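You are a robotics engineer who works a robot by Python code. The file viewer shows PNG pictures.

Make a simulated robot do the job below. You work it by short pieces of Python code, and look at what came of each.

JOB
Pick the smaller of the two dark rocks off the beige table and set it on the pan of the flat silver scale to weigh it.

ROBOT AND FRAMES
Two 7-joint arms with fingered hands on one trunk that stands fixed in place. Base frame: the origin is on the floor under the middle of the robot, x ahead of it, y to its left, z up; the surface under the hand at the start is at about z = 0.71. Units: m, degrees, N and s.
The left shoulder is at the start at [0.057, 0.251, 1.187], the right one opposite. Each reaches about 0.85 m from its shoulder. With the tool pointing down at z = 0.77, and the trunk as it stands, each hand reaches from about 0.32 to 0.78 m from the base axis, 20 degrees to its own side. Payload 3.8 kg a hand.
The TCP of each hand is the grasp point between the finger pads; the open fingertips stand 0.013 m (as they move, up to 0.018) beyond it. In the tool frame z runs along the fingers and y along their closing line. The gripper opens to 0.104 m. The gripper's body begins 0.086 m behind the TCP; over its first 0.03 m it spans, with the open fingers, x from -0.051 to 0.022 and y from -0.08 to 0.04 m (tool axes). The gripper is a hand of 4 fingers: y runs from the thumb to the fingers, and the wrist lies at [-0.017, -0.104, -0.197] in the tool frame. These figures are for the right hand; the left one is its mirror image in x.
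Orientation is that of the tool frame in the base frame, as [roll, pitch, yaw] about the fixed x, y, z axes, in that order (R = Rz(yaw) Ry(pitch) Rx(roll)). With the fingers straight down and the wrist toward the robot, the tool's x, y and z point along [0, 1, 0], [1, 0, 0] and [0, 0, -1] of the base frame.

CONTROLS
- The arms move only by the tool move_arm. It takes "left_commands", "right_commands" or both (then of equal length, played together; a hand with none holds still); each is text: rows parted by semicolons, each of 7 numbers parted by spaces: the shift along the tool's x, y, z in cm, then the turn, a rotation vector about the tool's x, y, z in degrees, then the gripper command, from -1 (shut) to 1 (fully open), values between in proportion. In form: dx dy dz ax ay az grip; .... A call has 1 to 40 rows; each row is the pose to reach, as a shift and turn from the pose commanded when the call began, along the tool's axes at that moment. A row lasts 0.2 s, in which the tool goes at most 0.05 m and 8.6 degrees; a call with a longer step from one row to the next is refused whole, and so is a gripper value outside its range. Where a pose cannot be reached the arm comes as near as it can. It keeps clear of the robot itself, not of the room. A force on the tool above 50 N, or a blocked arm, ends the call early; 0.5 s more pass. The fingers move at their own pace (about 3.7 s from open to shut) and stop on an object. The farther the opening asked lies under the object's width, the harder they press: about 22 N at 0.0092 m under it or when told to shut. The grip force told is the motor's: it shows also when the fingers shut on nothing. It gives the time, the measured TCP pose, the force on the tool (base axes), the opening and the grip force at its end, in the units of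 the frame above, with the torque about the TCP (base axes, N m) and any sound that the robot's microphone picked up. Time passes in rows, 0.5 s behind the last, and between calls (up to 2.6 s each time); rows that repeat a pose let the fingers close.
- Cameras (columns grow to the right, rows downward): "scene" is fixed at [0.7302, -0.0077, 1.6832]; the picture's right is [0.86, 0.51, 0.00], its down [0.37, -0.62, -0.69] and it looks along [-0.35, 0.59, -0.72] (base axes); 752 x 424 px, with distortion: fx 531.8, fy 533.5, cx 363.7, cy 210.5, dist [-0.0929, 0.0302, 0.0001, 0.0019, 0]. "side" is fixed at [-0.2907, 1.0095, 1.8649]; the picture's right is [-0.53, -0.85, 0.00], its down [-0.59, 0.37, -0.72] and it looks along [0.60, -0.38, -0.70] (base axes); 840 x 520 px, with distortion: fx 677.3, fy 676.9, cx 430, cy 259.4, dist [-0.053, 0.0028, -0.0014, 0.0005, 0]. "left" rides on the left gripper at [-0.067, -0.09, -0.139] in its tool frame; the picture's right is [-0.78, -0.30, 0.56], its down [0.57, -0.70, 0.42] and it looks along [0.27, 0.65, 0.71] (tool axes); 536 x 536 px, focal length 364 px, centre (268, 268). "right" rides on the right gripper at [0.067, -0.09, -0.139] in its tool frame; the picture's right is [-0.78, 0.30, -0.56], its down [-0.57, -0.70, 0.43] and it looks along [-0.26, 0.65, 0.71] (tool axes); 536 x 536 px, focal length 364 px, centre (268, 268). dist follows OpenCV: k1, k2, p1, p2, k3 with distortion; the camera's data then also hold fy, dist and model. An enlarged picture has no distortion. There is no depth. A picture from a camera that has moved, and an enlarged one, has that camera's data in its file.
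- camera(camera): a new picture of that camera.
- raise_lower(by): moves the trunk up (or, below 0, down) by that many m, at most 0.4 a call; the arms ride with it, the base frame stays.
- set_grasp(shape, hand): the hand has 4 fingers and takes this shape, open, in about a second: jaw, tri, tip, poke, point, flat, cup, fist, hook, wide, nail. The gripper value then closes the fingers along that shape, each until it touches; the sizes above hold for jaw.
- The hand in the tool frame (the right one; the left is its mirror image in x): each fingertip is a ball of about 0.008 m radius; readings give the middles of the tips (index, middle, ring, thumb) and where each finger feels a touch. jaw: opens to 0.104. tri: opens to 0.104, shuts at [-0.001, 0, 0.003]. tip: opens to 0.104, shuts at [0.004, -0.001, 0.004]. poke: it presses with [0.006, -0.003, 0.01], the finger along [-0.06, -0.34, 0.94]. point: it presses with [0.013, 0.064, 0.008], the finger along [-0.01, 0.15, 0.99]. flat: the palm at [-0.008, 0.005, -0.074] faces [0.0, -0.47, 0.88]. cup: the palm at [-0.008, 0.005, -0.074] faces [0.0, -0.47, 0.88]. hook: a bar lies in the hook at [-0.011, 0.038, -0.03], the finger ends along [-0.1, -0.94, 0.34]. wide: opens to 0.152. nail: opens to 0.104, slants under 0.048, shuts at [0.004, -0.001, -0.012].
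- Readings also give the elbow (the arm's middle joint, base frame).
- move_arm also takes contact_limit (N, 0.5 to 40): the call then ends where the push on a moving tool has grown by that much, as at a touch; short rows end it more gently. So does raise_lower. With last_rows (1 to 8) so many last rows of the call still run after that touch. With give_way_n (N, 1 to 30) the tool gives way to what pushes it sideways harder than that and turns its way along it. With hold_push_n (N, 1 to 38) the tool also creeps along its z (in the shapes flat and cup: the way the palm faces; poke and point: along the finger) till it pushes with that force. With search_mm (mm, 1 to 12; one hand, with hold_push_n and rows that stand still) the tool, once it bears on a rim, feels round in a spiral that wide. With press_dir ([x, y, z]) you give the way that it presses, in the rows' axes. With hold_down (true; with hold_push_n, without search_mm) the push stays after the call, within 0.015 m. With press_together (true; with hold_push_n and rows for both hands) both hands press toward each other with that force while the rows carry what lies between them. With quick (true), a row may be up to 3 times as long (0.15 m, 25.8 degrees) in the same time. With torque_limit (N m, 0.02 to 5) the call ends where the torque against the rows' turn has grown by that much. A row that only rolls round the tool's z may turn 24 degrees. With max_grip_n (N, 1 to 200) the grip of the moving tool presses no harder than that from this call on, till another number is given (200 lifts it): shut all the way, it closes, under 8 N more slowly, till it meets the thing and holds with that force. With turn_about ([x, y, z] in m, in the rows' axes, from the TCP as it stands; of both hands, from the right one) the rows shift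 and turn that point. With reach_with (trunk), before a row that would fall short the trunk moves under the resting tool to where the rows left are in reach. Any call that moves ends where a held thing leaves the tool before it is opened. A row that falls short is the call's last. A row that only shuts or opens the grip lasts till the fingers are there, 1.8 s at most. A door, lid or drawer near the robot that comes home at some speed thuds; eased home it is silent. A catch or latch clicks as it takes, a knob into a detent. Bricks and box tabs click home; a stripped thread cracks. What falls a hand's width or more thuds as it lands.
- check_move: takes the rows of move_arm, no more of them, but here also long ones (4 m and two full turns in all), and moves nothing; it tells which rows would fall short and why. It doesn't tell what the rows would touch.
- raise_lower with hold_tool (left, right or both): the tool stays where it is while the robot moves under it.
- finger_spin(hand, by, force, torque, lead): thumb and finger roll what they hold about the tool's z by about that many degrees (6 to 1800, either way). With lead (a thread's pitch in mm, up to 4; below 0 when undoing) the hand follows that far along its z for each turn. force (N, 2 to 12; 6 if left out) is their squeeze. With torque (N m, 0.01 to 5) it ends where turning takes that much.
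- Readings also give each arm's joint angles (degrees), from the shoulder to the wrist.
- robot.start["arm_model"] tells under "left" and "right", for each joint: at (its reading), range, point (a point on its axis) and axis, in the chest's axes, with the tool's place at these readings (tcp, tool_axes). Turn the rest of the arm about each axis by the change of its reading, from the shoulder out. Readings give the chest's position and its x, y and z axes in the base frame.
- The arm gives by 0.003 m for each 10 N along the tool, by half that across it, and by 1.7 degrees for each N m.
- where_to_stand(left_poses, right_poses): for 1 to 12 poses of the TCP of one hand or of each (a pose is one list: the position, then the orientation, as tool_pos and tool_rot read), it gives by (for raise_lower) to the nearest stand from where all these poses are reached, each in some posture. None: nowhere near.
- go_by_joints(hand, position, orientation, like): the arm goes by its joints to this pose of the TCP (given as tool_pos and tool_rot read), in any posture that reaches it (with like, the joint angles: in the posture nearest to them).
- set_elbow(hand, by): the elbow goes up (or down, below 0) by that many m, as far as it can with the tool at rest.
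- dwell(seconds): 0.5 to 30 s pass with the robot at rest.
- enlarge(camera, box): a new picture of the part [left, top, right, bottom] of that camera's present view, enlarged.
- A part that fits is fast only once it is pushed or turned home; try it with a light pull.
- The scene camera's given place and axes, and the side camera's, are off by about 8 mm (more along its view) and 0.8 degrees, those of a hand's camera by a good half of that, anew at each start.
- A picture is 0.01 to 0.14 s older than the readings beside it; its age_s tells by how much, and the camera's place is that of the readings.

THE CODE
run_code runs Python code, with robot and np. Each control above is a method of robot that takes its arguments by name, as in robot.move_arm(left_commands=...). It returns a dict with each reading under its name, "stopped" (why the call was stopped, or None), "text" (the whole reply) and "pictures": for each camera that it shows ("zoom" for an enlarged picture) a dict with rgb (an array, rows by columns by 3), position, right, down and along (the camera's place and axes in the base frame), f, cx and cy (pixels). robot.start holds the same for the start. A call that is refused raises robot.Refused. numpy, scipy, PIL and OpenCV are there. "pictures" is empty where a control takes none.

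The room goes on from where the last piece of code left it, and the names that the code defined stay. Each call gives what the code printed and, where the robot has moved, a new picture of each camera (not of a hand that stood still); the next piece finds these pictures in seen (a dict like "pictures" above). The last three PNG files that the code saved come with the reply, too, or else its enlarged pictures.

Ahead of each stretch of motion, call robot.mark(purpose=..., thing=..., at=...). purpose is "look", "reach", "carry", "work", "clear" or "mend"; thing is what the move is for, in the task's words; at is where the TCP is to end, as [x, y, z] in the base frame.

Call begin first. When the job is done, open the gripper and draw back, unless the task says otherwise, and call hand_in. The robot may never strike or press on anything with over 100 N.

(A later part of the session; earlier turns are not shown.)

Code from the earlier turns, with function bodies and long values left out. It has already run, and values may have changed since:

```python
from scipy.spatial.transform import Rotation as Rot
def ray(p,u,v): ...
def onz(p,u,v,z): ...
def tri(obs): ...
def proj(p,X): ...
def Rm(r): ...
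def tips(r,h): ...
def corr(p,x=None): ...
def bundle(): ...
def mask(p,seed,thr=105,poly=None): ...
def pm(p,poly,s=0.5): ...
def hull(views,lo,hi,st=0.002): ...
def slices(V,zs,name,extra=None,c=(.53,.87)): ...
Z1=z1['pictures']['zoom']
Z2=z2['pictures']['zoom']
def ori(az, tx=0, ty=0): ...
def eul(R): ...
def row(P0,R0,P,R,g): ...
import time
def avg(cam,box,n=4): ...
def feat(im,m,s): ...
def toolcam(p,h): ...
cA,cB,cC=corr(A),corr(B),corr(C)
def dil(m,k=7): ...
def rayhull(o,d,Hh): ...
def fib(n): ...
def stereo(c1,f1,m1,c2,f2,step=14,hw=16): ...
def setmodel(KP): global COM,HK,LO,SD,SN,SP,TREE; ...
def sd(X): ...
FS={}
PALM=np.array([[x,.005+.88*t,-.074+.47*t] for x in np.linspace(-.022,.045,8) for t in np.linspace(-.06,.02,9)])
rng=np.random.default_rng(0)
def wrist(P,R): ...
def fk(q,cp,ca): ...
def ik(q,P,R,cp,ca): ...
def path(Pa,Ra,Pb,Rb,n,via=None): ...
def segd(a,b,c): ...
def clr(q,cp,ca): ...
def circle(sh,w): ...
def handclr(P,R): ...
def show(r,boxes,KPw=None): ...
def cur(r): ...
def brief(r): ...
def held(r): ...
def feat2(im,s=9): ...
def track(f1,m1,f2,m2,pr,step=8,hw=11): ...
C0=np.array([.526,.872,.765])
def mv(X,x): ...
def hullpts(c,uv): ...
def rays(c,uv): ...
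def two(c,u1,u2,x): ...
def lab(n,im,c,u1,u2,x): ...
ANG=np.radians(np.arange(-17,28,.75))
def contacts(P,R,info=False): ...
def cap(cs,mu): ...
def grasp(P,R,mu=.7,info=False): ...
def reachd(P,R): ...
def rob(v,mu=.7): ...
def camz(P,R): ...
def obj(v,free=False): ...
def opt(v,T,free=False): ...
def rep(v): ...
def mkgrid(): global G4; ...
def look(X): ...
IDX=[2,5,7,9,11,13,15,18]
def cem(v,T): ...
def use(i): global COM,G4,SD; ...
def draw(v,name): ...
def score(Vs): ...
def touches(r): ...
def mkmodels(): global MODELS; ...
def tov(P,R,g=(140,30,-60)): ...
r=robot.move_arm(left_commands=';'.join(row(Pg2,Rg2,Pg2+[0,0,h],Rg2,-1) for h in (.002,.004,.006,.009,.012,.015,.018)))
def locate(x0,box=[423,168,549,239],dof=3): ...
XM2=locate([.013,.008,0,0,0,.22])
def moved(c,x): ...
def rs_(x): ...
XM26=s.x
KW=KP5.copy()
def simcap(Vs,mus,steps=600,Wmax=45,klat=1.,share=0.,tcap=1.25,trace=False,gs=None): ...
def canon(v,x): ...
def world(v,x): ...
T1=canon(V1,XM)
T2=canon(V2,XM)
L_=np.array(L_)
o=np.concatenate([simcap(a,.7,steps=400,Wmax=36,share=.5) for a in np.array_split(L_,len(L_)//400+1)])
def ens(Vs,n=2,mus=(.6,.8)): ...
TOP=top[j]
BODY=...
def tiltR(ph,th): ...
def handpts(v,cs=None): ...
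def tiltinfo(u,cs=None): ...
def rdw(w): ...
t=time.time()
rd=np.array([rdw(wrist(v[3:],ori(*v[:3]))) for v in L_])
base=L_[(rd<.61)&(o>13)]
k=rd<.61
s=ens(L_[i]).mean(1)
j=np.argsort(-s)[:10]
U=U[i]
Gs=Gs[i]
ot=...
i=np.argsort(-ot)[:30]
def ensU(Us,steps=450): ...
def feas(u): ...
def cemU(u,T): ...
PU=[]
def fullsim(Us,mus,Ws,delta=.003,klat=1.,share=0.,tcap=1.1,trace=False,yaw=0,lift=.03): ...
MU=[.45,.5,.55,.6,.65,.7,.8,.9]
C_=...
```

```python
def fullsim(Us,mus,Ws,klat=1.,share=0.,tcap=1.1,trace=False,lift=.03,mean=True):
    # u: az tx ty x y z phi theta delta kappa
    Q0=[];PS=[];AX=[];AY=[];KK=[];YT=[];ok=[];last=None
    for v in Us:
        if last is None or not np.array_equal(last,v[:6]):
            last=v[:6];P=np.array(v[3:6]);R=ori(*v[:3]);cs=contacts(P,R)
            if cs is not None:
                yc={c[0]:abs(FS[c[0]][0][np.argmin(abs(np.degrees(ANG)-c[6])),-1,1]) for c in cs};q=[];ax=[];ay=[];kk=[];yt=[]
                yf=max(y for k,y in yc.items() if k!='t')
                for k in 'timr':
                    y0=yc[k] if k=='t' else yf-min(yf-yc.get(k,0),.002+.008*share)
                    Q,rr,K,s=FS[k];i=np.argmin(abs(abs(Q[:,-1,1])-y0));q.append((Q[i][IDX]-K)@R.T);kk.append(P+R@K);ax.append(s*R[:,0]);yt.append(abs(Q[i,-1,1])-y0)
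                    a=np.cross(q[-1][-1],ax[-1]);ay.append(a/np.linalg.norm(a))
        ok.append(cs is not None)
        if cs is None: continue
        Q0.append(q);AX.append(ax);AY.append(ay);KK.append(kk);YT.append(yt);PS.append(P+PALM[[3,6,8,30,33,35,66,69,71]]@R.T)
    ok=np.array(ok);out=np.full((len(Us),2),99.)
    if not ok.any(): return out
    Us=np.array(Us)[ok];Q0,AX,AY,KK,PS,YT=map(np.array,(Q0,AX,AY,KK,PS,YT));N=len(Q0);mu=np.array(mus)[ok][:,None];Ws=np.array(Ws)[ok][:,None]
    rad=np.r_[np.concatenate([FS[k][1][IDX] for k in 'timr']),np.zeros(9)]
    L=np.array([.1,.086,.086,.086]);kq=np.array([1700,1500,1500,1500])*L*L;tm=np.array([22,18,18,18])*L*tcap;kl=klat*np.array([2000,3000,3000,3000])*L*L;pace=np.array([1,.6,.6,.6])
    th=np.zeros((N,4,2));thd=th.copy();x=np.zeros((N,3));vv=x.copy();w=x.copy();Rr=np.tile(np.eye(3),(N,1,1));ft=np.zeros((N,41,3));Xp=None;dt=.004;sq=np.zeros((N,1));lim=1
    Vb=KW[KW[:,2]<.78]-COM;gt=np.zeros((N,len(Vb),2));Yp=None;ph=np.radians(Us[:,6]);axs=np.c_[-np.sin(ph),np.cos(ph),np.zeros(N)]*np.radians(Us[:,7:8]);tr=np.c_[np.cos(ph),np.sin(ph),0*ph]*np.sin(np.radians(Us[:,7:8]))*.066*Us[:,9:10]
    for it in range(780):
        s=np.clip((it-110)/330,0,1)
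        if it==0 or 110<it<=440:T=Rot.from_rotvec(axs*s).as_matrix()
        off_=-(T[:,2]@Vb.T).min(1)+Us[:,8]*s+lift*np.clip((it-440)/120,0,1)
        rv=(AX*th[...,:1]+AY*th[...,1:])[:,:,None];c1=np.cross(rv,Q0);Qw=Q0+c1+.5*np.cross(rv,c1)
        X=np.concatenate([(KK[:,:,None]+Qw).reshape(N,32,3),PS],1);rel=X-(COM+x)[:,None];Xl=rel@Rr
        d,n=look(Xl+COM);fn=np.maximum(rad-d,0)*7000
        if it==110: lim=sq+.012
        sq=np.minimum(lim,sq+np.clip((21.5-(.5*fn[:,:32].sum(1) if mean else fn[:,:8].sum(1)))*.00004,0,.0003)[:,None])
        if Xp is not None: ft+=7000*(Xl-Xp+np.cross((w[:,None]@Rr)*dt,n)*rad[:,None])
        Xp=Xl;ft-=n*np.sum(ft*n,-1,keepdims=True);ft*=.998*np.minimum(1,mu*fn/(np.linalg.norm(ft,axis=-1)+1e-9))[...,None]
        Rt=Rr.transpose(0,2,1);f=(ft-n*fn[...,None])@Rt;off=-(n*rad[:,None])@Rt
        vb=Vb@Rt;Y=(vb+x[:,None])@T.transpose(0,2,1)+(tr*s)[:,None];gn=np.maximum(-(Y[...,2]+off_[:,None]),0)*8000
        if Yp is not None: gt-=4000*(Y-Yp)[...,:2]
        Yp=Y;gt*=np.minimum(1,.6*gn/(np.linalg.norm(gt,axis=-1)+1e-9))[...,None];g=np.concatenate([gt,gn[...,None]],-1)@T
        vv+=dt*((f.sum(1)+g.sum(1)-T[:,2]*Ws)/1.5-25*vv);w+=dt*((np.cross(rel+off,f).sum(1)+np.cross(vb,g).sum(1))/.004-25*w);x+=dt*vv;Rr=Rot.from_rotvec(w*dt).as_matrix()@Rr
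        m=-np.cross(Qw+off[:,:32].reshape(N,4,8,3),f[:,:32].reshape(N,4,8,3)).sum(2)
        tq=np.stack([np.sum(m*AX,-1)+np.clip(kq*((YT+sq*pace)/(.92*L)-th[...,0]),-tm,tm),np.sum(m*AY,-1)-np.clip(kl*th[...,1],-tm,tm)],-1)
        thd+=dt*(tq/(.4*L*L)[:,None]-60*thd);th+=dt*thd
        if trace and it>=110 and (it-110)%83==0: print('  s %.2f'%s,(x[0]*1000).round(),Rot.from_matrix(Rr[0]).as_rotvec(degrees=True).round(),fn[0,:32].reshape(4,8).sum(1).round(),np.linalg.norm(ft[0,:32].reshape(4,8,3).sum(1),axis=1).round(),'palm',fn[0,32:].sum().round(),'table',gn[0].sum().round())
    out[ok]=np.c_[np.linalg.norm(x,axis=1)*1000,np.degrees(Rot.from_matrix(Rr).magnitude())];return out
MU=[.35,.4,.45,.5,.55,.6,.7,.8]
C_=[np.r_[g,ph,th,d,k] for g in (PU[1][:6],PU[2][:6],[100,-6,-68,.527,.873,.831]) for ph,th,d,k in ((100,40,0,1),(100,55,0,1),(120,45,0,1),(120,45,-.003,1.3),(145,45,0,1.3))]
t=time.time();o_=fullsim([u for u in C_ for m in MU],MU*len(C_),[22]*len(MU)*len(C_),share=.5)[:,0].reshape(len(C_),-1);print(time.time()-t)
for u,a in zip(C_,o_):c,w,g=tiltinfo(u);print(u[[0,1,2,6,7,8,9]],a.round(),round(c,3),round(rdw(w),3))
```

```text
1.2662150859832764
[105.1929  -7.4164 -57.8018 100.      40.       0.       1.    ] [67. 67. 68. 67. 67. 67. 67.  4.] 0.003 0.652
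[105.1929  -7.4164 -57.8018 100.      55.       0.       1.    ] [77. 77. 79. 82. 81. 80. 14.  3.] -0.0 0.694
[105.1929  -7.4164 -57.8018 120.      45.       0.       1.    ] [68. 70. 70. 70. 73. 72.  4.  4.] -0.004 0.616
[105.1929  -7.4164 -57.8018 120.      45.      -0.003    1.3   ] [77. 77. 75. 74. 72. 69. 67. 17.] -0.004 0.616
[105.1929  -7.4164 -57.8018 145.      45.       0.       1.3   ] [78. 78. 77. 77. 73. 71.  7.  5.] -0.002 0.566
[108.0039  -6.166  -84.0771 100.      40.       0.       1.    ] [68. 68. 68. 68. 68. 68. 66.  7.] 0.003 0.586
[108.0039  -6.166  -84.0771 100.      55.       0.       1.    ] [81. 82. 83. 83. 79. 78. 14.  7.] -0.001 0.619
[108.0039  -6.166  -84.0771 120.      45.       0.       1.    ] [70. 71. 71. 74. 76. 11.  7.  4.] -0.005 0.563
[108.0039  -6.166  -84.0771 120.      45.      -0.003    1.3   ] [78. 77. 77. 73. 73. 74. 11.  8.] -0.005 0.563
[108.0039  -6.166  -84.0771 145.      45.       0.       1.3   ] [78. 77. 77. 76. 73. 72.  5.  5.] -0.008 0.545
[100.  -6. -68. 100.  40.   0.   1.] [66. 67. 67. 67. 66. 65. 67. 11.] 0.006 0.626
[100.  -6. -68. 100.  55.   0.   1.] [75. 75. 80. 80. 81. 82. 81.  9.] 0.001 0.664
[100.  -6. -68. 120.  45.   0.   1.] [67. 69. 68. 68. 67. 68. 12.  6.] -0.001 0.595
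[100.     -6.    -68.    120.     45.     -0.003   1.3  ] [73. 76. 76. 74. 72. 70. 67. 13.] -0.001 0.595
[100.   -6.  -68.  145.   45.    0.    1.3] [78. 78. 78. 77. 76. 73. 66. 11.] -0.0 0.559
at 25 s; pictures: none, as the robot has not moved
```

```python
def feasU(u,free=False):
    if not(0<=u[7]<=60 and -.004<=u[8]<=.03 and -2<=u[9]<=2): return False
    cs=contacts(u[3:6],ori(*u[:3]))
    if cs is None or len(cs)<3 or min(q[7] for q in cs)<.003 or min(q[8] for q in cs)<.003: return False
    c,w,g=tiltinfo(u,cs);c0,w0,_=tiltinfo(np.r_[u[:7],0.01],cs)
    return c+u[8]>.002 and c0>.002 and (free or (rdw(w)<.65 and rdw(w0)<.6)) and min(w[2],w0[2])>.828
def scoreF(al,mus):
    O=[];n=len(al)
    for i,k,sh_,mn in zip(rng.permutation(5)[:3],rng.permutation([.6,1,1.6]),rng.permutation([0,.5,1]),rng.permutation([1,1,0])):
        use(i);e=np.r_[rng.normal(size=6)*[.8,.8,.8,.001,.001,.001],np.zeros(4)];m=np.array(mus)+rng.uniform(-.03,.03)
        q=fullsim([u+e for u in al for _ in m],np.tile(m,n),[21]*n*len(m),klat=k,share=sh_,mean=mn)
        O.append(np.clip(1-q[:,0]/28,0,1).reshape(n,-1)**.5)
    use(0);return np.mean(O,0)
def cemF(pop,T,free=False,mus=(.45,.53,.61,.7,.8)):
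    pop=np.array(pop,float);t=time.time()
    while time.time()-t<T:
        new=[]
        for _ in range(900):
            v=pop[rng.integers(len(pop))]+rng.normal(size=10)*[4,3,4,.002,.002,.002,14,6,.003,.3]*rng.choice([.4,1,1.6])
            if len(pop)>2 and rng.random()<.4:v=v+.5*(pop[rng.integers(len(pop))]-pop[rng.integers(len(pop))])
            if feasU(v,free):new.append(v)
            if len(new)>=24:break
        al=np.vstack([p for p in pop if feasU(p,free)]+new);S_=scoreF(al,mus);i=np.argsort(-S_.mean(1))[:6];pop=al[i]
    print(pop[0],S_[i].mean(0).round(2));return pop
# broad screen, no tilt and random tilts
i=np.argsort(-o)[:1500];B_=[]
for v in L_[i]:
    u=np.r_[v,0,.01,0,0]
    if not feasU(u,True):continue
    B_.append(u);n=0
    for _ in range(8):
        u=np.r_[v,rng.uniform(-180,180),rng.uniform(20,50),rng.uniform(0,.012),rng.uniform(-.5,1.3)]
        if n<4 and feasU(u,True):B_.append(u);n+=1
B_=np.array(B_);print(len(B_));t=time.time()
q=np.concatenate([fullsim(a,[.66]*len(a),[21]*len(a),share=.5) for a in np.array_split(B_,len(B_)//300+1)]);print(time.time()-t,(q[:,0]<20).sum())
G_=B_[np.argsort(q[:,0])[:90]];S_=scoreF(G_,(.42,.5,.58,.66));j=np.argsort(-S_.mean(1))[:30]
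for a in j:print(G_[a],S_[a].round(2),round(rdw(wrist(G_[a][3:6],ori(*G_[a][:3]))),2))
GJ=G_[j]
```

```text
6199
58.82285261154175 195
[-83.0716 -21.6927 -42.4779   0.5229   0.8706   0.826  -72.0355  48.9958   0.0066  -0.4507] [0.53 0.76 0.78 0.84] 0.9
[-76.0731 -16.3176 -42.9835   0.5158   0.8704   0.825  -73.1072  48.2949   0.0049  -0.4827] [0.56 0.61 0.62 0.92] 0.9
[-72.5539 -22.2772 -56.8775   0.5275   0.8636   0.8428 -59.9505  32.5619   0.0065   0.5909] [0.27 0.56 0.57 0.85] 0.93
[-85.9243 -18.1798 -37.8991   0.5238   0.8711   0.8168 -91.8241  46.8404   0.012    0.552 ] [0.   0.54 0.56 0.85] 0.89
[-85.9243 -18.1798 -37.8991   0.5238   0.8711   0.8168 -89.9465  39.6012   0.0106   0.5808] [0.   0.54 0.55 0.84] 0.89
[-74.2127 -13.8367 -53.4823   0.5221   0.8637   0.8205   0.       0.01     0.       0.    ] [0.1  0.37 0.55 0.68] 0.93
[-71.7697 -12.9847 -44.4718   0.517    0.8684   0.8265 -79.9733  27.9851   0.0041  -0.2251] [0.   0.29 0.59 0.6 ] 0.91
[-66.5994 -24.3945 -50.8935   0.5326   0.8613   0.8302 -57.628   39.2085   0.0116   0.6261] [0.   0.27 0.55 0.54] 0.92
[-74.3439 -25.0729 -57.6937   0.5255   0.8707   0.8391 -56.4258  26.7297   0.0058   0.2132] [0.   0.53 0.55 0.28] 0.93
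[-77.59   -24.783  -38.2174   0.5185   0.8718   0.826    0.       0.01     0.       0.    ] [0.   0.13 0.52 0.69] 0.88
[-74.3439 -25.0729 -57.6937   0.5255   0.8707   0.8391 -46.7787  21.3802   0.0081   0.6482] [0.   0.26 0.53 0.54] 0.93
[-75.8549 -18.2277 -59.2365   0.5223   0.8744   0.8349   0.       0.01     0.       0.    ] [0.   0.07 0.52 0.72] 0.94
[-72.5539 -22.2772 -56.8775   0.5275   0.8636   0.8428 -82.3003  30.7232   0.0104  -0.0161] [0.   0.27 0.51 0.53] 0.93
[-65.1547  -2.5267 -45.5416   0.5175   0.8667   0.8316 -17.4842  47.2754   0.0039   0.7918] [0.   0.26 0.48 0.51] 0.92
[-58.3141  -4.1983 -52.1312   0.5135   0.8639   0.814   22.7334  24.9514   0.0063   1.2158] [0.   0.21 0.26 0.78] 0.93
[-67.8844 -13.9067 -65.8707   0.529    0.8601   0.8294   0.       0.01     0.       0.    ] [0.   0.   0.47 0.76] 0.95
[-76.0731 -16.3176 -42.9835   0.5158   0.8704   0.825    0.       0.01     0.       0.    ] [0.   0.1  0.42 0.71] 0.9
[-63.8198 -16.3985 -47.8708   0.5127   0.8681   0.8275 -12.9889  44.0986   0.011    1.0384] [0.   0.25 0.26 0.72] 0.91
[-74.8695  -8.6407 -42.4992   0.524    0.8623   0.8221   0.       0.01     0.       0.    ] [0.   0.05 0.48 0.68] 0.91
[-58.3141  -4.1983 -52.1312   0.5135   0.8639   0.814   26.3462  26.5926   0.0058   0.0133] [0.   0.2  0.25 0.7 ] 0.93
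[-63.2084 -10.3886 -62.4577   0.5229   0.8633   0.8183 -79.0099  38.6203   0.0101   0.6608] [0.   0.28 0.28 0.59] 0.95
[-71.5994 -14.0928 -57.3087   0.5353   0.8617   0.828  -79.5387  34.4134   0.0061  -0.3748] [0.   0.23 0.29 0.59] 0.95
[-83.4063 -24.8403 -61.7784   0.5257   0.8725   0.8358   0.       0.01     0.       0.    ] [0.   0.   0.35 0.76] 0.94
[-70.2407 -14.0727 -65.0687   0.5235   0.8682   0.828  -45.3528  29.1471   0.0074   1.2785] [0.   0.27 0.28 0.57] 0.96
[-63.8198 -16.3985 -47.8708   0.5127   0.8681   0.8275 -73.7238  39.4436   0.0085  -0.146 ] [0.   0.23 0.28 0.58] 0.91
[-79.6875 -18.5194 -38.1723   0.5501   0.8623   0.8196 -78.7783  36.4175   0.0031   0.5869] [0.   0.   0.28 0.81] 0.91
[-66.3379 -21.521  -61.4698   0.5348   0.8583   0.8295 -81.6595  24.1293   0.003    0.1932] [0.   0.   0.53 0.53] 0.94
[-76.9467 -16.4436 -64.947    0.5355   0.8724   0.8375 -84.1195  49.2912   0.0025   0.1784] [0.   0.   0.52 0.53] 0.96
[ -79.6708  -13.5334  -65.9015    0.5296    0.8697    0.8266 -173.175    33.3581    0.0069   -0.377 ] [0.   0.   0.25 0.79] 0.96
[-67.0803   0.0533 -81.0511   0.5184   0.8789   0.8319   0.       0.01     0.       0.    ] [0.   0.   0.23 0.8 ] 0.99
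at 25 s; pictures: none, as the robot has not moved
```

```python
def repF(u):
    c,w,g=tiltinfo(u);print('  tiltclear %.3f reach %.3f %.3f'%(c,rdw(wrist(u[3:6],ori(*u[:3]))),rdw(w)));contacts(u[3:6],ori(*u[:3]),True)
Fa=cemF([np.r_[PU[2],.004,0],np.r_[105,-6,-68,.527,.876,.824,130,38,.005,0],np.r_[PU[1][:6],120,25,.006,0]],52);repF(Fa[0])
inv=[np.r_[v,rng.uniform(-130,-30),rng.choice([.01,25]),.006,0] for v in L_[np.argsort(-o*((L_[:,2]>15)&(L_[:,0]<0)&(L_[:,0]>-110)))[:14]]]
Fc=cemF(inv,52,True);repF(Fc[0])
```

```text
[111.5193  -6.7572 -75.9629   0.5277   0.8757   0.8184 118.0873  35.6863   0.0116  -0.0165] [0.   0.   0.35 0.84 0.9 ]
  tiltclear -0.006 reach 0.553 0.569
 palm 0.005
  t [0.5265 0.8236 0.8316] [-0.04 -0.97  0.23] seg 12 ang -5.0 clear 0.010 table 0.054
  i [0.4887 0.9034 0.8322] [-0.66  0.75  0.03] seg 7 ang -2.0 clear 0.011 table 0.050
  m [0.5114 0.9193 0.7997] [-0.21  0.96  0.17] seg 18 ang 2.5 clear 0.018 table 0.028
  r [0.506  0.9164 0.7787] [-0.52  0.84 -0.17] seg 18 ang 1.8 clear 0.023 table 0.005
[-84.3567   0.9553  16.1439   0.5243   0.878    0.8202 -62.337   42.2185   0.0046   0.0832] [0.   0.   0.27 0.35 0.89]
  tiltclear 0.025 reach 0.803 0.742
 palm 0.0133
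  t [0.4949 0.9    0.8858] [-0.21  0.93  0.3 ] seg 3 ang -2.8 clear 0.005 table 0.047
  i [0.5135 0.8263 0.8376] [-0.21 -0.87  0.44] seg 10 ang -8.8 clear 0.007 table 0.047
  m [0.5409 0.8206 0.8216] [-0.01 -0.98  0.2 ] seg 18 ang -5.0 clear 0.016 table 0.051
  r [0.5591 0.8233 0.8249] [ 0.64 -0.29  0.71] seg 18 ang -0.5 clear 0.018 table 0.058
at 25 s; pictures: none, as the robot has not moved
```

```python
Fb=cemF(GJ[:12],45,True);repF(Fb[0])
oth=[np.r_[v,rng.uniform(100,200),rng.choice([.01,25]),.006,0] for v in L_[np.argsort(-o*((L_[:,2]<20)&(abs(L_[:,0])>135)))[:16]]]
Fd=cemF(oth,58,True);repF(Fd[0])
```

```text
[-79.0939 -20.7477 -44.9804   0.5174   0.8703   0.8251 -66.8252  43.1982   0.0081  -1.5204] [0.83 0.86 0.87 0.88 0.89]
  tiltclear -0.006 reach 0.902 0.861
 palm 0.0219
  t [0.5265 0.9097 0.8617] [0.18 0.8  0.57] seg 11 ang -5.8 clear 0.012 table 0.079
  i [0.5439 0.8233 0.8349] [ 0.07 -0.94  0.34] seg 7 ang -8.0 clear 0.006 table 0.036
  m [0.5371 0.8151 0.7937] [ 0.14 -0.99  0.03] seg 18 ang -9.5 clear 0.009 table 0.021
  r [0.5517 0.8245 0.7832] [ 0.45 -0.74 -0.5 ] seg 18 ang -7.3 clear 0.010 table 0.007
[176.8593 -30.656  -11.2917   0.5122   0.8841   0.8173 189.2484  35.5339   0.0051  -0.9045] [0.   0.83 0.9  0.92 0.93]
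  tiltclear -0.002 reach 0.708 0.583
 palm 0.0108
  t [0.517  0.8786 0.8736] [0.64 0.01 0.77] seg 7 ang -1.2 clear 0.009 table 0.076
  i [0.4844 0.8947 0.7918] [-0.79  0.6  -0.1 ] seg 18 ang 10.8 clear 0.016 table 0.012
  m [0.4769 0.8771 0.785 ] [-0.99  0.04 -0.14] seg 18 ang 4.0 clear 0.014 table 0.008
  r [0.4784 0.8546 0.7855] [-0.85 -0.25 -0.46] seg 18 ang 6.2 clear 0.016 table 0.006
at 25 s; pictures: none, as the robot has not moved
```

```python
fullsim([Fd[0]],[.65],[21],trace=True);draw(Fd[0][:6],'g1.png');print();fullsim([Fa[0]],[.72],[21],trace=True);draw(Fa[0][:6],'g2.png')
B_=[];t=time.time()
while time.time()-t<40 and len(B_)<4500:
    o_=(rng.uniform(110,195),rng.uniform(-50,5),rng.uniform(-95,-25));R=ori(*o_)
    P=COM+R@[rng.uniform(-.035,.018),rng.uniform(-.012,.025),rng.uniform(-.03,.012)]
    if rdw(wrist(P,R))>.6 or not feasU(np.r_[o_,P,0,.01,0,0]):continue
    for _ in range(4):
        u=np.r_[o_,P,o_[0]+rng.uniform(-30,30),rng.uniform(20,50),rng.uniform(.002,.016),rng.uniform(-1.2,.5)]
        if feasU(u):B_.append(u)
B_=np.array(B_);print(len(B_))
q=np.concatenate([fullsim(a,[.7]*len(a),[21]*len(a),share=.5) for a in np.array_split(B_,len(B_)//300+1)]);print((q[:,0]<20).sum())
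G_=B_[np.argsort(q[:,0])[:90]];S_=scoreF(G_,(.45,.53,.61,.7));j=np.argsort(-S_.mean(1))[:20]
for a in j:print(G_[a],S_[a].round(2),round(rdw(wrist(G_[a][3:6],ori(*G_[a][:3]))),2))
GK=G_[j]
```

```text
s 0.00 [-0.  0. -1.] [-1. -0.  0.] [24.  0.  9.  9.] [1. 0. 4. 2.] palm 0.0 table 31.0
  s 0.25 [-2.  1. -4.] [-0.  3.  3.] [17.  4. 14. 12.] [10.  2.  3.  2.] palm 0.0 table 16.0
  s 0.50 [-2.  2. -4.] [0. 2. 3.] [16.  3. 13. 13.] [8. 2. 5. 6.] palm 0.0 table 7.0
  s 0.75 [-2.  1. -4.] [-0.  2.  3.] [14.  3. 12. 13.] [7. 2. 6. 6.] palm 0.0 table 4.0
  s 1.00 [-2.  1. -5.] [-0.  2.  3.] [12.  4. 13. 14.] [7. 2. 7. 6.] palm 0.0 table 0.0
  s 1.00 [-2.  1. -5.] [-0.  2.  3.] [12.  4. 13. 14.] [7. 2. 7. 6.] palm 0.0 table 0.0
  s 1.00 [-2.  1. -5.] [-0.  2.  3.] [12.  4. 13. 14.] [7. 2. 7. 6.] palm 0.0 table 0.0
  s 1.00 [-2.  1. -5.] [-0.  2.  3.] [12.  4. 13. 14.] [7. 2. 7. 6.] palm 0.0 table 0.0
  s 1.00 [-2.  1. -5.] [-1.  2.  3.] [12.  4. 13. 14.] [8. 2. 7. 6.] palm 0.0 table 0.0

  s 0.00 [ 0.  0. -1.] [-0.  0.  0.] [21. 12.  3.  6.] [5. 4. 1. 1.] palm 0.0 table 23.0
  s 0.25 [ 1.  1. -5.] [1. 3. 1.] [18.  9.  5. 10.] [13.  7.  4.  4.] palm 0.0 table 4.0
  s 0.50 [ 2.  2. -7.] [1. 5. 1.] [17.  9.  6. 12.] [12.  6.  4.  7.] palm 0.0 table 1.0
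  s 0.75 [ 2.  2. -8.] [0. 7. 1.] [15.  8.  7. 13.] [11.  6.  5.  8.] palm 0.0 table 0.0
  s 1.00 [ 2.  2. -8.] [0. 7. 1.] [15.  9.  7. 13.] [10.  5.  4.  8.] palm 0.0 table 0.0
  s 1.00 [ 2.  2. -8.] [0. 7. 1.] [15.  9.  7. 13.] [10.  6.  4.  8.] palm 0.0 table 0.0
  s 1.00 [ 2.  3. -8.] [0. 7. 1.] [14.  9.  7. 13.] [10.  6.  4.  7.] palm 0.0 table 0.0
  s 1.00 [ 2.  3. -8.] [0. 7. 1.] [14.  9.  7. 13.] [10.  6.  4.  7.] palm 0.0 table 0.0
  s 1.00 [ 2.  3. -9.] [0. 7. 2.] [14.  8.  7. 13.] [10.  6.  5.  7.] palm 0.0 table 0.0
4500
15
[115.536   -0.0971 -67.2395   0.5277   0.8866   0.8231 141.3736  39.7508   0.0048  -0.244 ] [0.  0.  0.  0.8] 0.56
[118.5993  -0.3289 -82.0762   0.5311   0.8762   0.8229 142.1643  31.4902   0.0043   0.0577] [0.   0.   0.   0.74] 0.56
[138.7135  -8.3032 -81.8403   0.5201   0.8825   0.8238 137.471   45.9509   0.0101  -1.0902] [0.   0.   0.   0.74] 0.59
[110.634    0.9683 -77.229    0.5201   0.8841   0.8236 131.5667  49.8354   0.0137  -0.9192] [0.   0.   0.   0.71] 0.55
[112.4258  -7.5455 -73.3283   0.5248   0.8786   0.8223 106.1466  32.1081   0.0066  -0.0315] [0.   0.   0.26 0.31] 0.55
[120.7968  -7.7383 -84.993    0.5293   0.8723   0.8288 121.2013  41.945    0.0091  -0.7093] [0.   0.   0.   0.55] 0.56
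[110.634    0.9683 -77.229    0.5201   0.8841   0.8236 134.2159  45.311    0.0123  -1.0595] [0.   0.   0.   0.51] 0.55
[120.7968  -7.7383 -84.993    0.5293   0.8723   0.8288 119.5535  42.8672   0.0125  -0.4893] [0.   0.   0.   0.51] 0.56
[120.7968  -7.7383 -84.993    0.5293   0.8723   0.8288 115.1555  48.7934   0.0141  -0.2278] [0.   0.   0.   0.51] 0.56
[114.0443 -12.5191 -84.8266   0.5289   0.8776   0.8292 104.5984  49.5317   0.0106  -0.0419] [0.  0.  0.  0.5] 0.56
[127.3189  -5.9304 -83.4545   0.5279   0.8721   0.8261 108.8084  36.7551   0.0073   0.3555] [0.  0.  0.  0.5] 0.57
[122.854    2.7572 -72.3295   0.523    0.8802   0.8147 134.5835  43.89     0.0158  -1.0645] [0.   0.   0.   0.41] 0.57
[121.891   -9.9095 -72.3394   0.5246   0.8694   0.8212 120.7244  43.1331   0.0121  -0.7794] [0.  0.  0.  0.3] 0.55
[124.3365  -7.659  -72.2668   0.5198   0.8724   0.8229 122.8078  46.7253   0.0089  -0.367 ] [0.  0.  0.  0.3] 0.56
[117.732  -15.1919 -57.9874   0.5152   0.8778   0.8247 128.9123  36.0508   0.0078   0.4297] [0.   0.   0.   0.29] 0.56
[115.536   -0.0971 -67.2395   0.5277   0.8866   0.8231 115.0728  22.4601   0.0083  -0.7067] [0.   0.   0.   0.24] 0.56
[132.3842  -1.6945 -78.409    0.5168   0.8501   0.8361 131.372   22.8626   0.0022   0.0618] [0. 0. 0. 0.] 0.56
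[125.6056   2.8756 -66.6658   0.514    0.8673   0.8368 137.4952  21.4083   0.0033  -0.152 ] [0. 0. 0. 0.] 0.55
[123.7922   0.7006 -54.6146   0.5229   0.8736   0.8451 120.0057  21.0437   0.0048  -0.7027] [0. 0. 0. 0.] 0.57
[124.5123  -7.3988 -42.7562   0.5135   0.8843   0.8449 132.8167  21.121    0.0038  -0.4274] [0. 0. 0. 0.] 0.6
at 25 s; pictures: g1.png, g2.png
```

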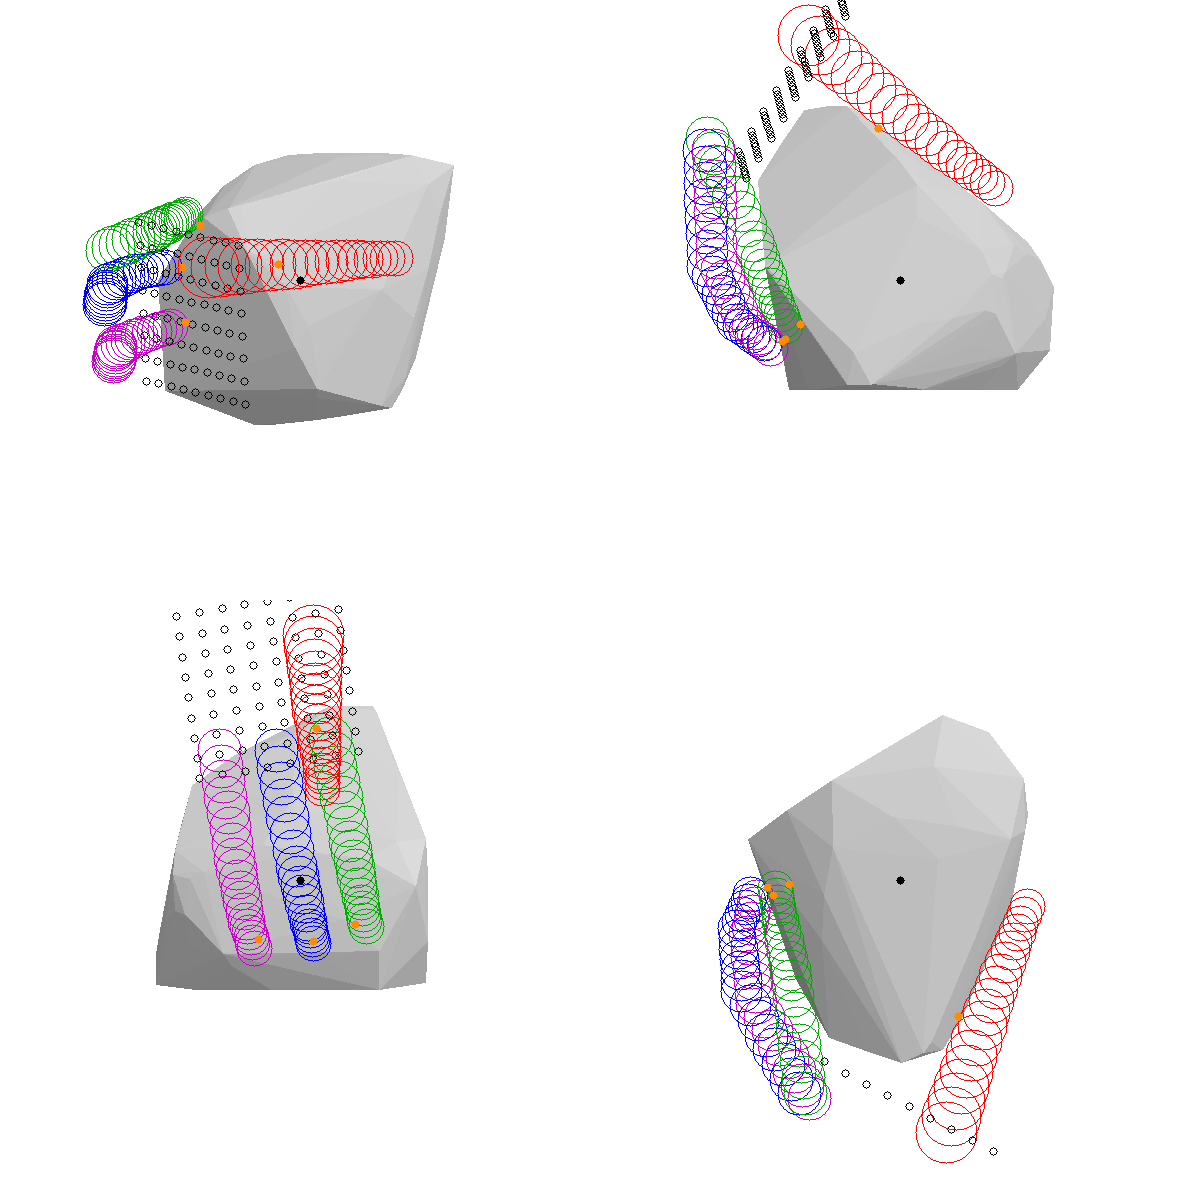

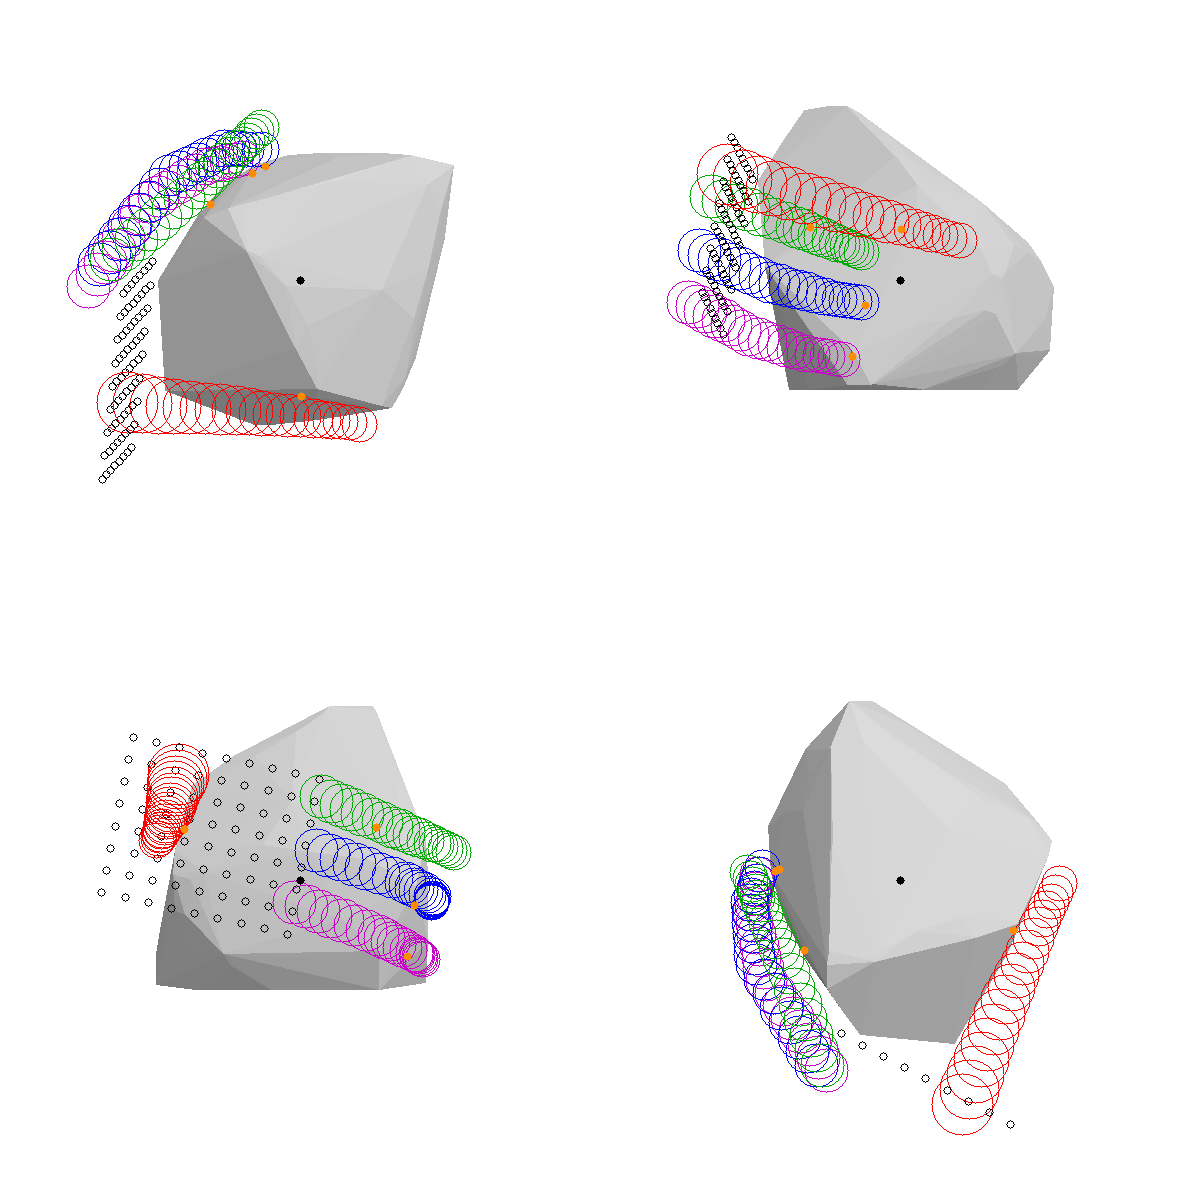

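```python
Fa=cemF(np.vstack([Fa,GK[:6]]),100,mus=(.52,.58,.64,.72));um=Fa.mean(0);print(Fa);print(um,feasU(um));repF(um)
print(np.mean([scoreF([um,np.r_[um[:7],.01,0,0],np.r_[T1,0,.01,0,0],np.r_[T2,0,.01,0,0],Fd[0]],(.5,.6,.7,.8,.9)) for _ in range(4)],0).round(2))
```

```text
[110.6014  -6.2945 -81.1798   0.5284   0.8698   0.8189 117.9381  59.5359   0.0152   0.6606] [0.46 0.75 0.84 0.89]
[[110.6014  -6.2945 -81.1798   0.5284   0.8698   0.8189 117.9381  59.5359   0.0152   0.6606]
 [109.386   -5.7546 -80.9193   0.5297   0.8724   0.818  113.9281  59.277    0.0157   0.7848]
 [110.3256  -6.1417 -81.246    0.5289   0.8708   0.818  116.1475  58.6      0.0152   0.5913]
 [111.2025  -5.1671 -81.2107   0.5293   0.8716   0.819  114.9371  59.7472   0.0152   0.932 ]
 [110.7207  -6.1218 -80.6113   0.5296   0.8701   0.8171 114.1444  58.061    0.0148   0.5563]
 [110.7206  -6.8045 -78.9598   0.5287   0.8702   0.8177 118.6964  58.5498   0.0162   0.789 ]]
[110.4928  -6.0474 -80.6878   0.5291   0.8708   0.8181 115.9653  58.9618   0.0154   0.719 ] True
  tiltclear -0.012 reach 0.552 0.589
 palm 0.0042
  t [0.5317 0.8216 0.8272] [-0.01 -0.98  0.2 ] seg 13 ang -2.0 clear 0.013 table 0.052
  i [0.487  0.9021 0.8297] [-0.71  0.7   0.05] seg 7 ang -7.3 clear 0.007 table 0.050
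  m [0.5118 0.9189 0.8   ] [-0.21  0.96  0.17] seg 18 ang -0.5 clear 0.016 table 0.028
  r [0.5078 0.9168 0.7785] [-0.53  0.83 -0.17] seg 18 ang -1.2 clear 0.019 table 0.004
[[0.28 0.79 0.88 0.92 0.93]
 [0.   0.12 0.59 0.84 0.9 ]
 [0.   0.   0.   0.01 0.35]
 [0.01 0.05 0.17 0.37 0.52]
 [0.22 0.9  0.92 0.93 0.94]]
at 25 s; pictures: none, as the robot has not moved
```

```python
for z in (.761,.764,.767):
    a=[onz(corr(Z1),752,270,z),onz(corr(Z1),330,128,z)];b=[onz(corr(Z2),0,35,z),onz(corr(Z2),215,519,z)];c=[onz(cC,110,120,z),onz(cC,89,530,z)];a2_=[onz(cA,752,136,z),onz(cA,362,2,z)]
    print(z,[round(float(p[0][1]+(p[1][1]-p[0][1])*(.53-p[0][0])/(p[1][0]-p[0][0])),4) for p in (a,a2_,b,c)])
XR=np.r_[XM26[:2],0,0,0,XM26[5]]
vw=world(um,XR);R3=ori(*vw[:3]);P3=vw[3:]+[0,0,.0003];print(vw,R3,wrist(P3,R3))
def tocan(X,x=None):
    x=XR if x is None else x;return (X-C0-x[:3])@Rot.from_rotvec(x[3:]).as_matrix()+C0
def hc(P,R):
    return [round(float((sd(tocan(P+Q[0]@R.T))-r_).min()),3) for k,(Q,r_,K,s) in FS.items()]+[round(float(sd(tocan(P+PALM@R.T)).min()),3),round(float(min(((P+Q[0]@R.T)[:,2]-r_).min() for k,(Q,r_,K,s) in FS.items())-.764),3)]
Pa,Ra=cur(r);print(np.degrees(Rot.from_matrix(Ra.T@R3).magnitude()))
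PP3=P3-R3[:,2]*.012+[0,0,.01]
shn=fk(r['left_joint angles'],np.array(r['chest position']),r['chest axes'])[2][1];print(shn)
pth=path(Pa,Ra,PP3,R3,10,[.522,.872,.85])
for P,R in pth+path(PP3,R3,P3,R3,2):
    d,E_,c=circle(shn,wrist(P,R));print(P,hc(P,R),wrist(P,R),round(d,3),E_[0],c[:4].round(3))
def tiltpath(P,R,u,n,yaw=0,x=None,smax=1):
    x=XR if x is None else x;Kw=mv(KW,x);c=mv(COM,x);ph=u[6]+np.degrees(x[5]);out=[]
    for s in np.arange(1,n+1)/n*smax:
        T=Rot.from_euler('z',yaw*s*s,degrees=True).as_matrix()@tiltR(ph,u[7]*s);cz=.765-((Kw-c)@T[2]).min()+u[8]*s
        cc=np.r_[c[:2]+np.array([np.cos(np.radians(ph)),np.sin(np.radians(ph))])*np.sin(np.radians(u[7]))*.066*u[9]*s,cz]
        out.append((cc+T@(P-c),T@R))
    return out
for yaw,ka in ((0,.7),(20,.5)):
    tp=tiltpath(P3,R3,np.r_[um[:9],ka],6,yaw)
    for P,R in tp:
        d,E_,c=circle(shn,wrist(P,R));print(P,wrist(P,R),round(d,3),E_[0],c[:5].round(3))
    print(robot.check_move(left_commands=';'.join(row(Pa,Ra,P,R,1) for P,R in pth+[(P3,R3)]+tp))['text'])
```

```text
0.761 [1.0582, 1.0599, 1.0574, 1.061]
0.764 [1.0547, 1.0564, 1.0573, 1.0563]
0.767 [1.0512, 1.053, 1.0572, 1.0516]
[121.7157  -6.0474 -80.6878   0.543    0.8786   0.8181] [[-0.083  -0.5228  0.8484]
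 [-0.1735  0.8459  0.5043]
 [-0.9813 -0.1054 -0.1609]] [0.4289 0.6883 0.8444]
45.6055371129004
[0.1035 0.2499 1.0506]
[0.5318 0.8681 0.8512] [0.014, 0.021, 0.026, 0.017, 0.032, 0.044] [0.5059 0.6464 0.8627] 0.595 [0.2929 0.4366 0.866 ] [0.134 0.113 0.093 0.079]
[0.5302 0.8688 0.8506] [0.013, 0.022, 0.027, 0.019, 0.029, 0.048] [0.4963 0.6485 0.866 ] 0.589 [0.2864 0.4355 0.8586] [0.129 0.105 0.083 0.066]
[0.5288 0.8696 0.8495] [0.013, 0.022, 0.029, 0.021, 0.027, 0.052] [0.4849 0.6514 0.869 ] 0.583 [0.2792 0.4349 0.8514] [0.124 0.097 0.072 0.053]
[0.5279 0.8703 0.8478] [0.013, 0.02, 0.031, 0.024, 0.026, 0.057] [0.4726 0.6551 0.8709] 0.577 [0.2719 0.4348 0.8451] [0.118 0.089 0.062 0.041]
[0.5275 0.871  0.8455] [0.012, 0.022, 0.034, 0.026, 0.024, 0.061] [0.4603 0.6595 0.8714] 0.572 [0.2649 0.4353 0.84  ] [0.113 0.082 0.052 0.03 ]
[0.5278 0.8716 0.8426] [0.012, 0.024, 0.034, 0.027, 0.022, 0.051] [0.4486 0.6645 0.8702] 0.569 [0.2585 0.4362 0.836 ] [0.108 0.075 0.045 0.021]
[0.5287 0.872  0.8393] [0.013, 0.025, 0.033, 0.028, 0.02, 0.041] [0.4383 0.6697 0.8675] 0.567 [0.253  0.4374 0.8332] [0.103 0.07  0.038 0.014]
[0.5301 0.8723 0.8359] [0.015, 0.026, 0.03, 0.026, 0.02, 0.032] [0.4297 0.6746 0.8638] 0.567 [0.2486 0.4389 0.8314] [0.098 0.065 0.034 0.009]
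[0.5316 0.8724 0.8328] [0.015, 0.025, 0.027, 0.025, 0.017, 0.024] [0.4231 0.679  0.8598] 0.568 [0.2453 0.4403 0.8305] [0.095 0.062 0.031 0.005]
[0.5329 0.8725 0.8304] [0.015, 0.024, 0.025, 0.024, 0.016, 0.018] [0.4187 0.6823 0.8563] 0.569 [0.2432 0.4415 0.8302] [0.092 0.06  0.029 0.004]
[0.538  0.8756 0.8244] [0.011, 0.02, 0.023, 0.018, 0.009, 0.012] [0.4238 0.6853 0.8504] 0.576 [0.2468 0.4447 0.8354] [0.093 0.063 0.034 0.011]
[0.543  0.8786 0.8184] [0.007, 0.016, 0.019, 0.013, 0.004, 0.006] [0.4289 0.6883 0.8444] 0.584 [0.2506 0.4482 0.8413] [0.094 0.066 0.04  0.019]
[0.5382 0.885  0.8265] [0.4206 0.6992 0.8662] 0.58 [0.2485 0.4554 0.8468] [0.088 0.059 0.032 0.011 0.   ]
[0.5333 0.8914 0.8349] [0.411  0.7119 0.8871] 0.579 [0.2462 0.4644 0.8547] [ 0.081  0.051  0.025  0.005 -0.004]
[0.5285 0.8978 0.8419] [0.4001 0.7262 0.9051] 0.58 [0.2435 0.4747 0.8644] [ 0.073  0.045  0.019  0.001 -0.006]
[0.5237 0.9041 0.8468] [0.3882 0.7418 0.9192] 0.583 [0.24   0.4858 0.8759] [ 0.066  0.039  0.015 -0.001 -0.005]
[0.5189 0.9104 0.8497] [0.3756 0.7585 0.9291] 0.59 [0.2358 0.4972 0.889 ] [ 0.059  0.034  0.014  0.001 -0.002]
[0.5142 0.9165 0.8504] [0.3624 0.7759 0.9345] 0.598 [0.231  0.5089 0.9042] [0.053 0.032 0.016 0.006 0.005]
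every row is in reach
left fingertips at the last pose, as now bent (base frame): [[0.497, 0.95, 0.809], [0.508, 0.934, 0.797], [0.514, 0.913, 0.784], [0.523, 0.892, 0.911]]
[0.5393 0.8835 0.8265] [0.4235 0.6966 0.8662] 0.58 [0.2497 0.454  0.8463] [0.09  0.06  0.033 0.012 0.002]
[0.5355 0.8884 0.8349] [0.4202 0.7043 0.8871] 0.578 [0.2503 0.4606 0.8535] [ 0.086  0.057  0.03   0.009 -0.   ]
[0.5316 0.8933 0.8419] [0.4187 0.7112 0.9051] 0.577 [0.2518 0.4669 0.8616] [0.084 0.055 0.028 0.009 0.002]
[0.5276 0.898  0.8468] [0.4189 0.7168 0.9192] 0.579 [0.2538 0.4724 0.8697] [0.084 0.055 0.029 0.012 0.006]
[0.5234 0.9025 0.8497] [0.4208 0.7206 0.9291] 0.581 [0.2562 0.4765 0.877 ] [0.085 0.056 0.032 0.016 0.011]
[0.5191 0.9066 0.8504] [0.4246 0.7225 0.9345] 0.583 [0.259  0.4788 0.8828] [0.087 0.059 0.036 0.021 0.017]
every row is in reach
left fingertips at the last pose, as now bent (base frame): [[0.492, 0.933, 0.809], [0.508, 0.922, 0.797], [0.52, 0.905, 0.784], [0.535, 0.887, 0.911]]
at 25 s; pictures: scene, side
```

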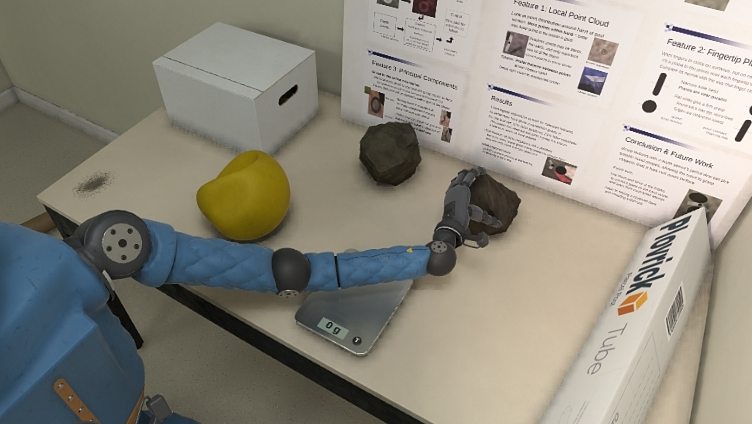

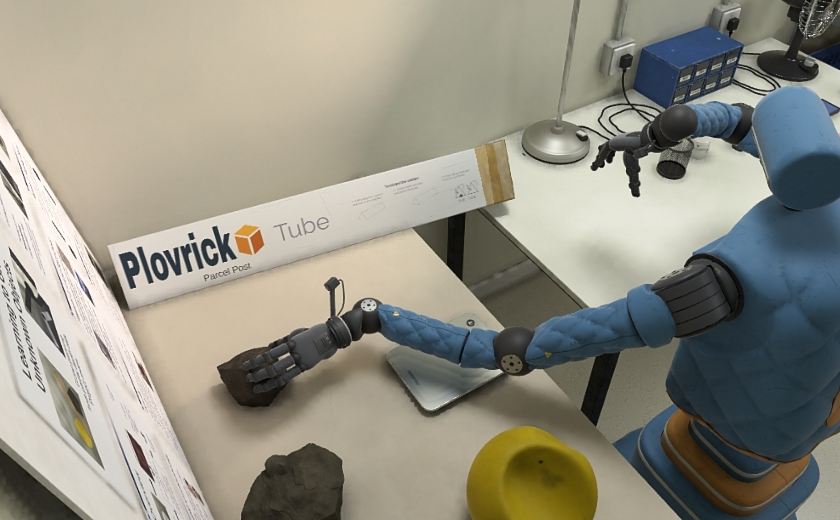

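```python
robot.mark(purpose='mend',thing='the smaller dark rock',at=P3.tolist())
r=robot.move_arm(left_commands='0 0 0 0 0 0 1;'+';'.join(row(Pa,Ra,P,R,1) for P,R in pth));brief(r)
print(hc(*cur(r)))
BX={'scene':[400,150,590,275],'side':[180,330,360,440],'left':[80,160,456,536]}
o1=show(r,BX,mv(KW,XR));XM3=locate(XR)
```

```text
clock: 29.4
left_tool_pos: [0.529, 0.8733, 0.8306]
left_tool_rot: [-151.0, 79.4, -119.3]
left_wrist_force: [-0.3, -0.2, 0.3]
left_moment: [-0.01, 0.01, 0.0]
left_width: 0.152
left_finger_force: 0.0
left_shape: wide
left_fingertips: [[-0.0149, 0.0826, -0.0156], [0.0112, 0.0847, -0.0129], [0.0371, 0.0842, -0.0173], [0.0003, -0.0844, -0.0141]]
left_joint angles: [34.4, 37.1, 37.1, 60.7, -33.3, -30.5, 135.0]
left_elbow: [0.2146, 0.4569, 0.8317]
left joints allow a turn about the tool's z of: [20.0, -110.0]
trunk travel left (down, up): [-0.205, 0.551]
chest position: [0.0867, 0.0011, 1.0537]
chest axes: [[0.975, -0.0004, -0.2221], [0.0, 1.0, -0.0018], [0.2221, 0.0017, 0.975]]
stopped None
[0.018, 0.027, 0.029, 0.023, 0.019, 0.019]
ncc 0.674492359161377 [0.0159 0.0104 0.     0.     0.     0.2619] 15.004297313591536
at 29 s; pictures: scene, left, side, v_scene.png, v_side.png, v_left.png
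```

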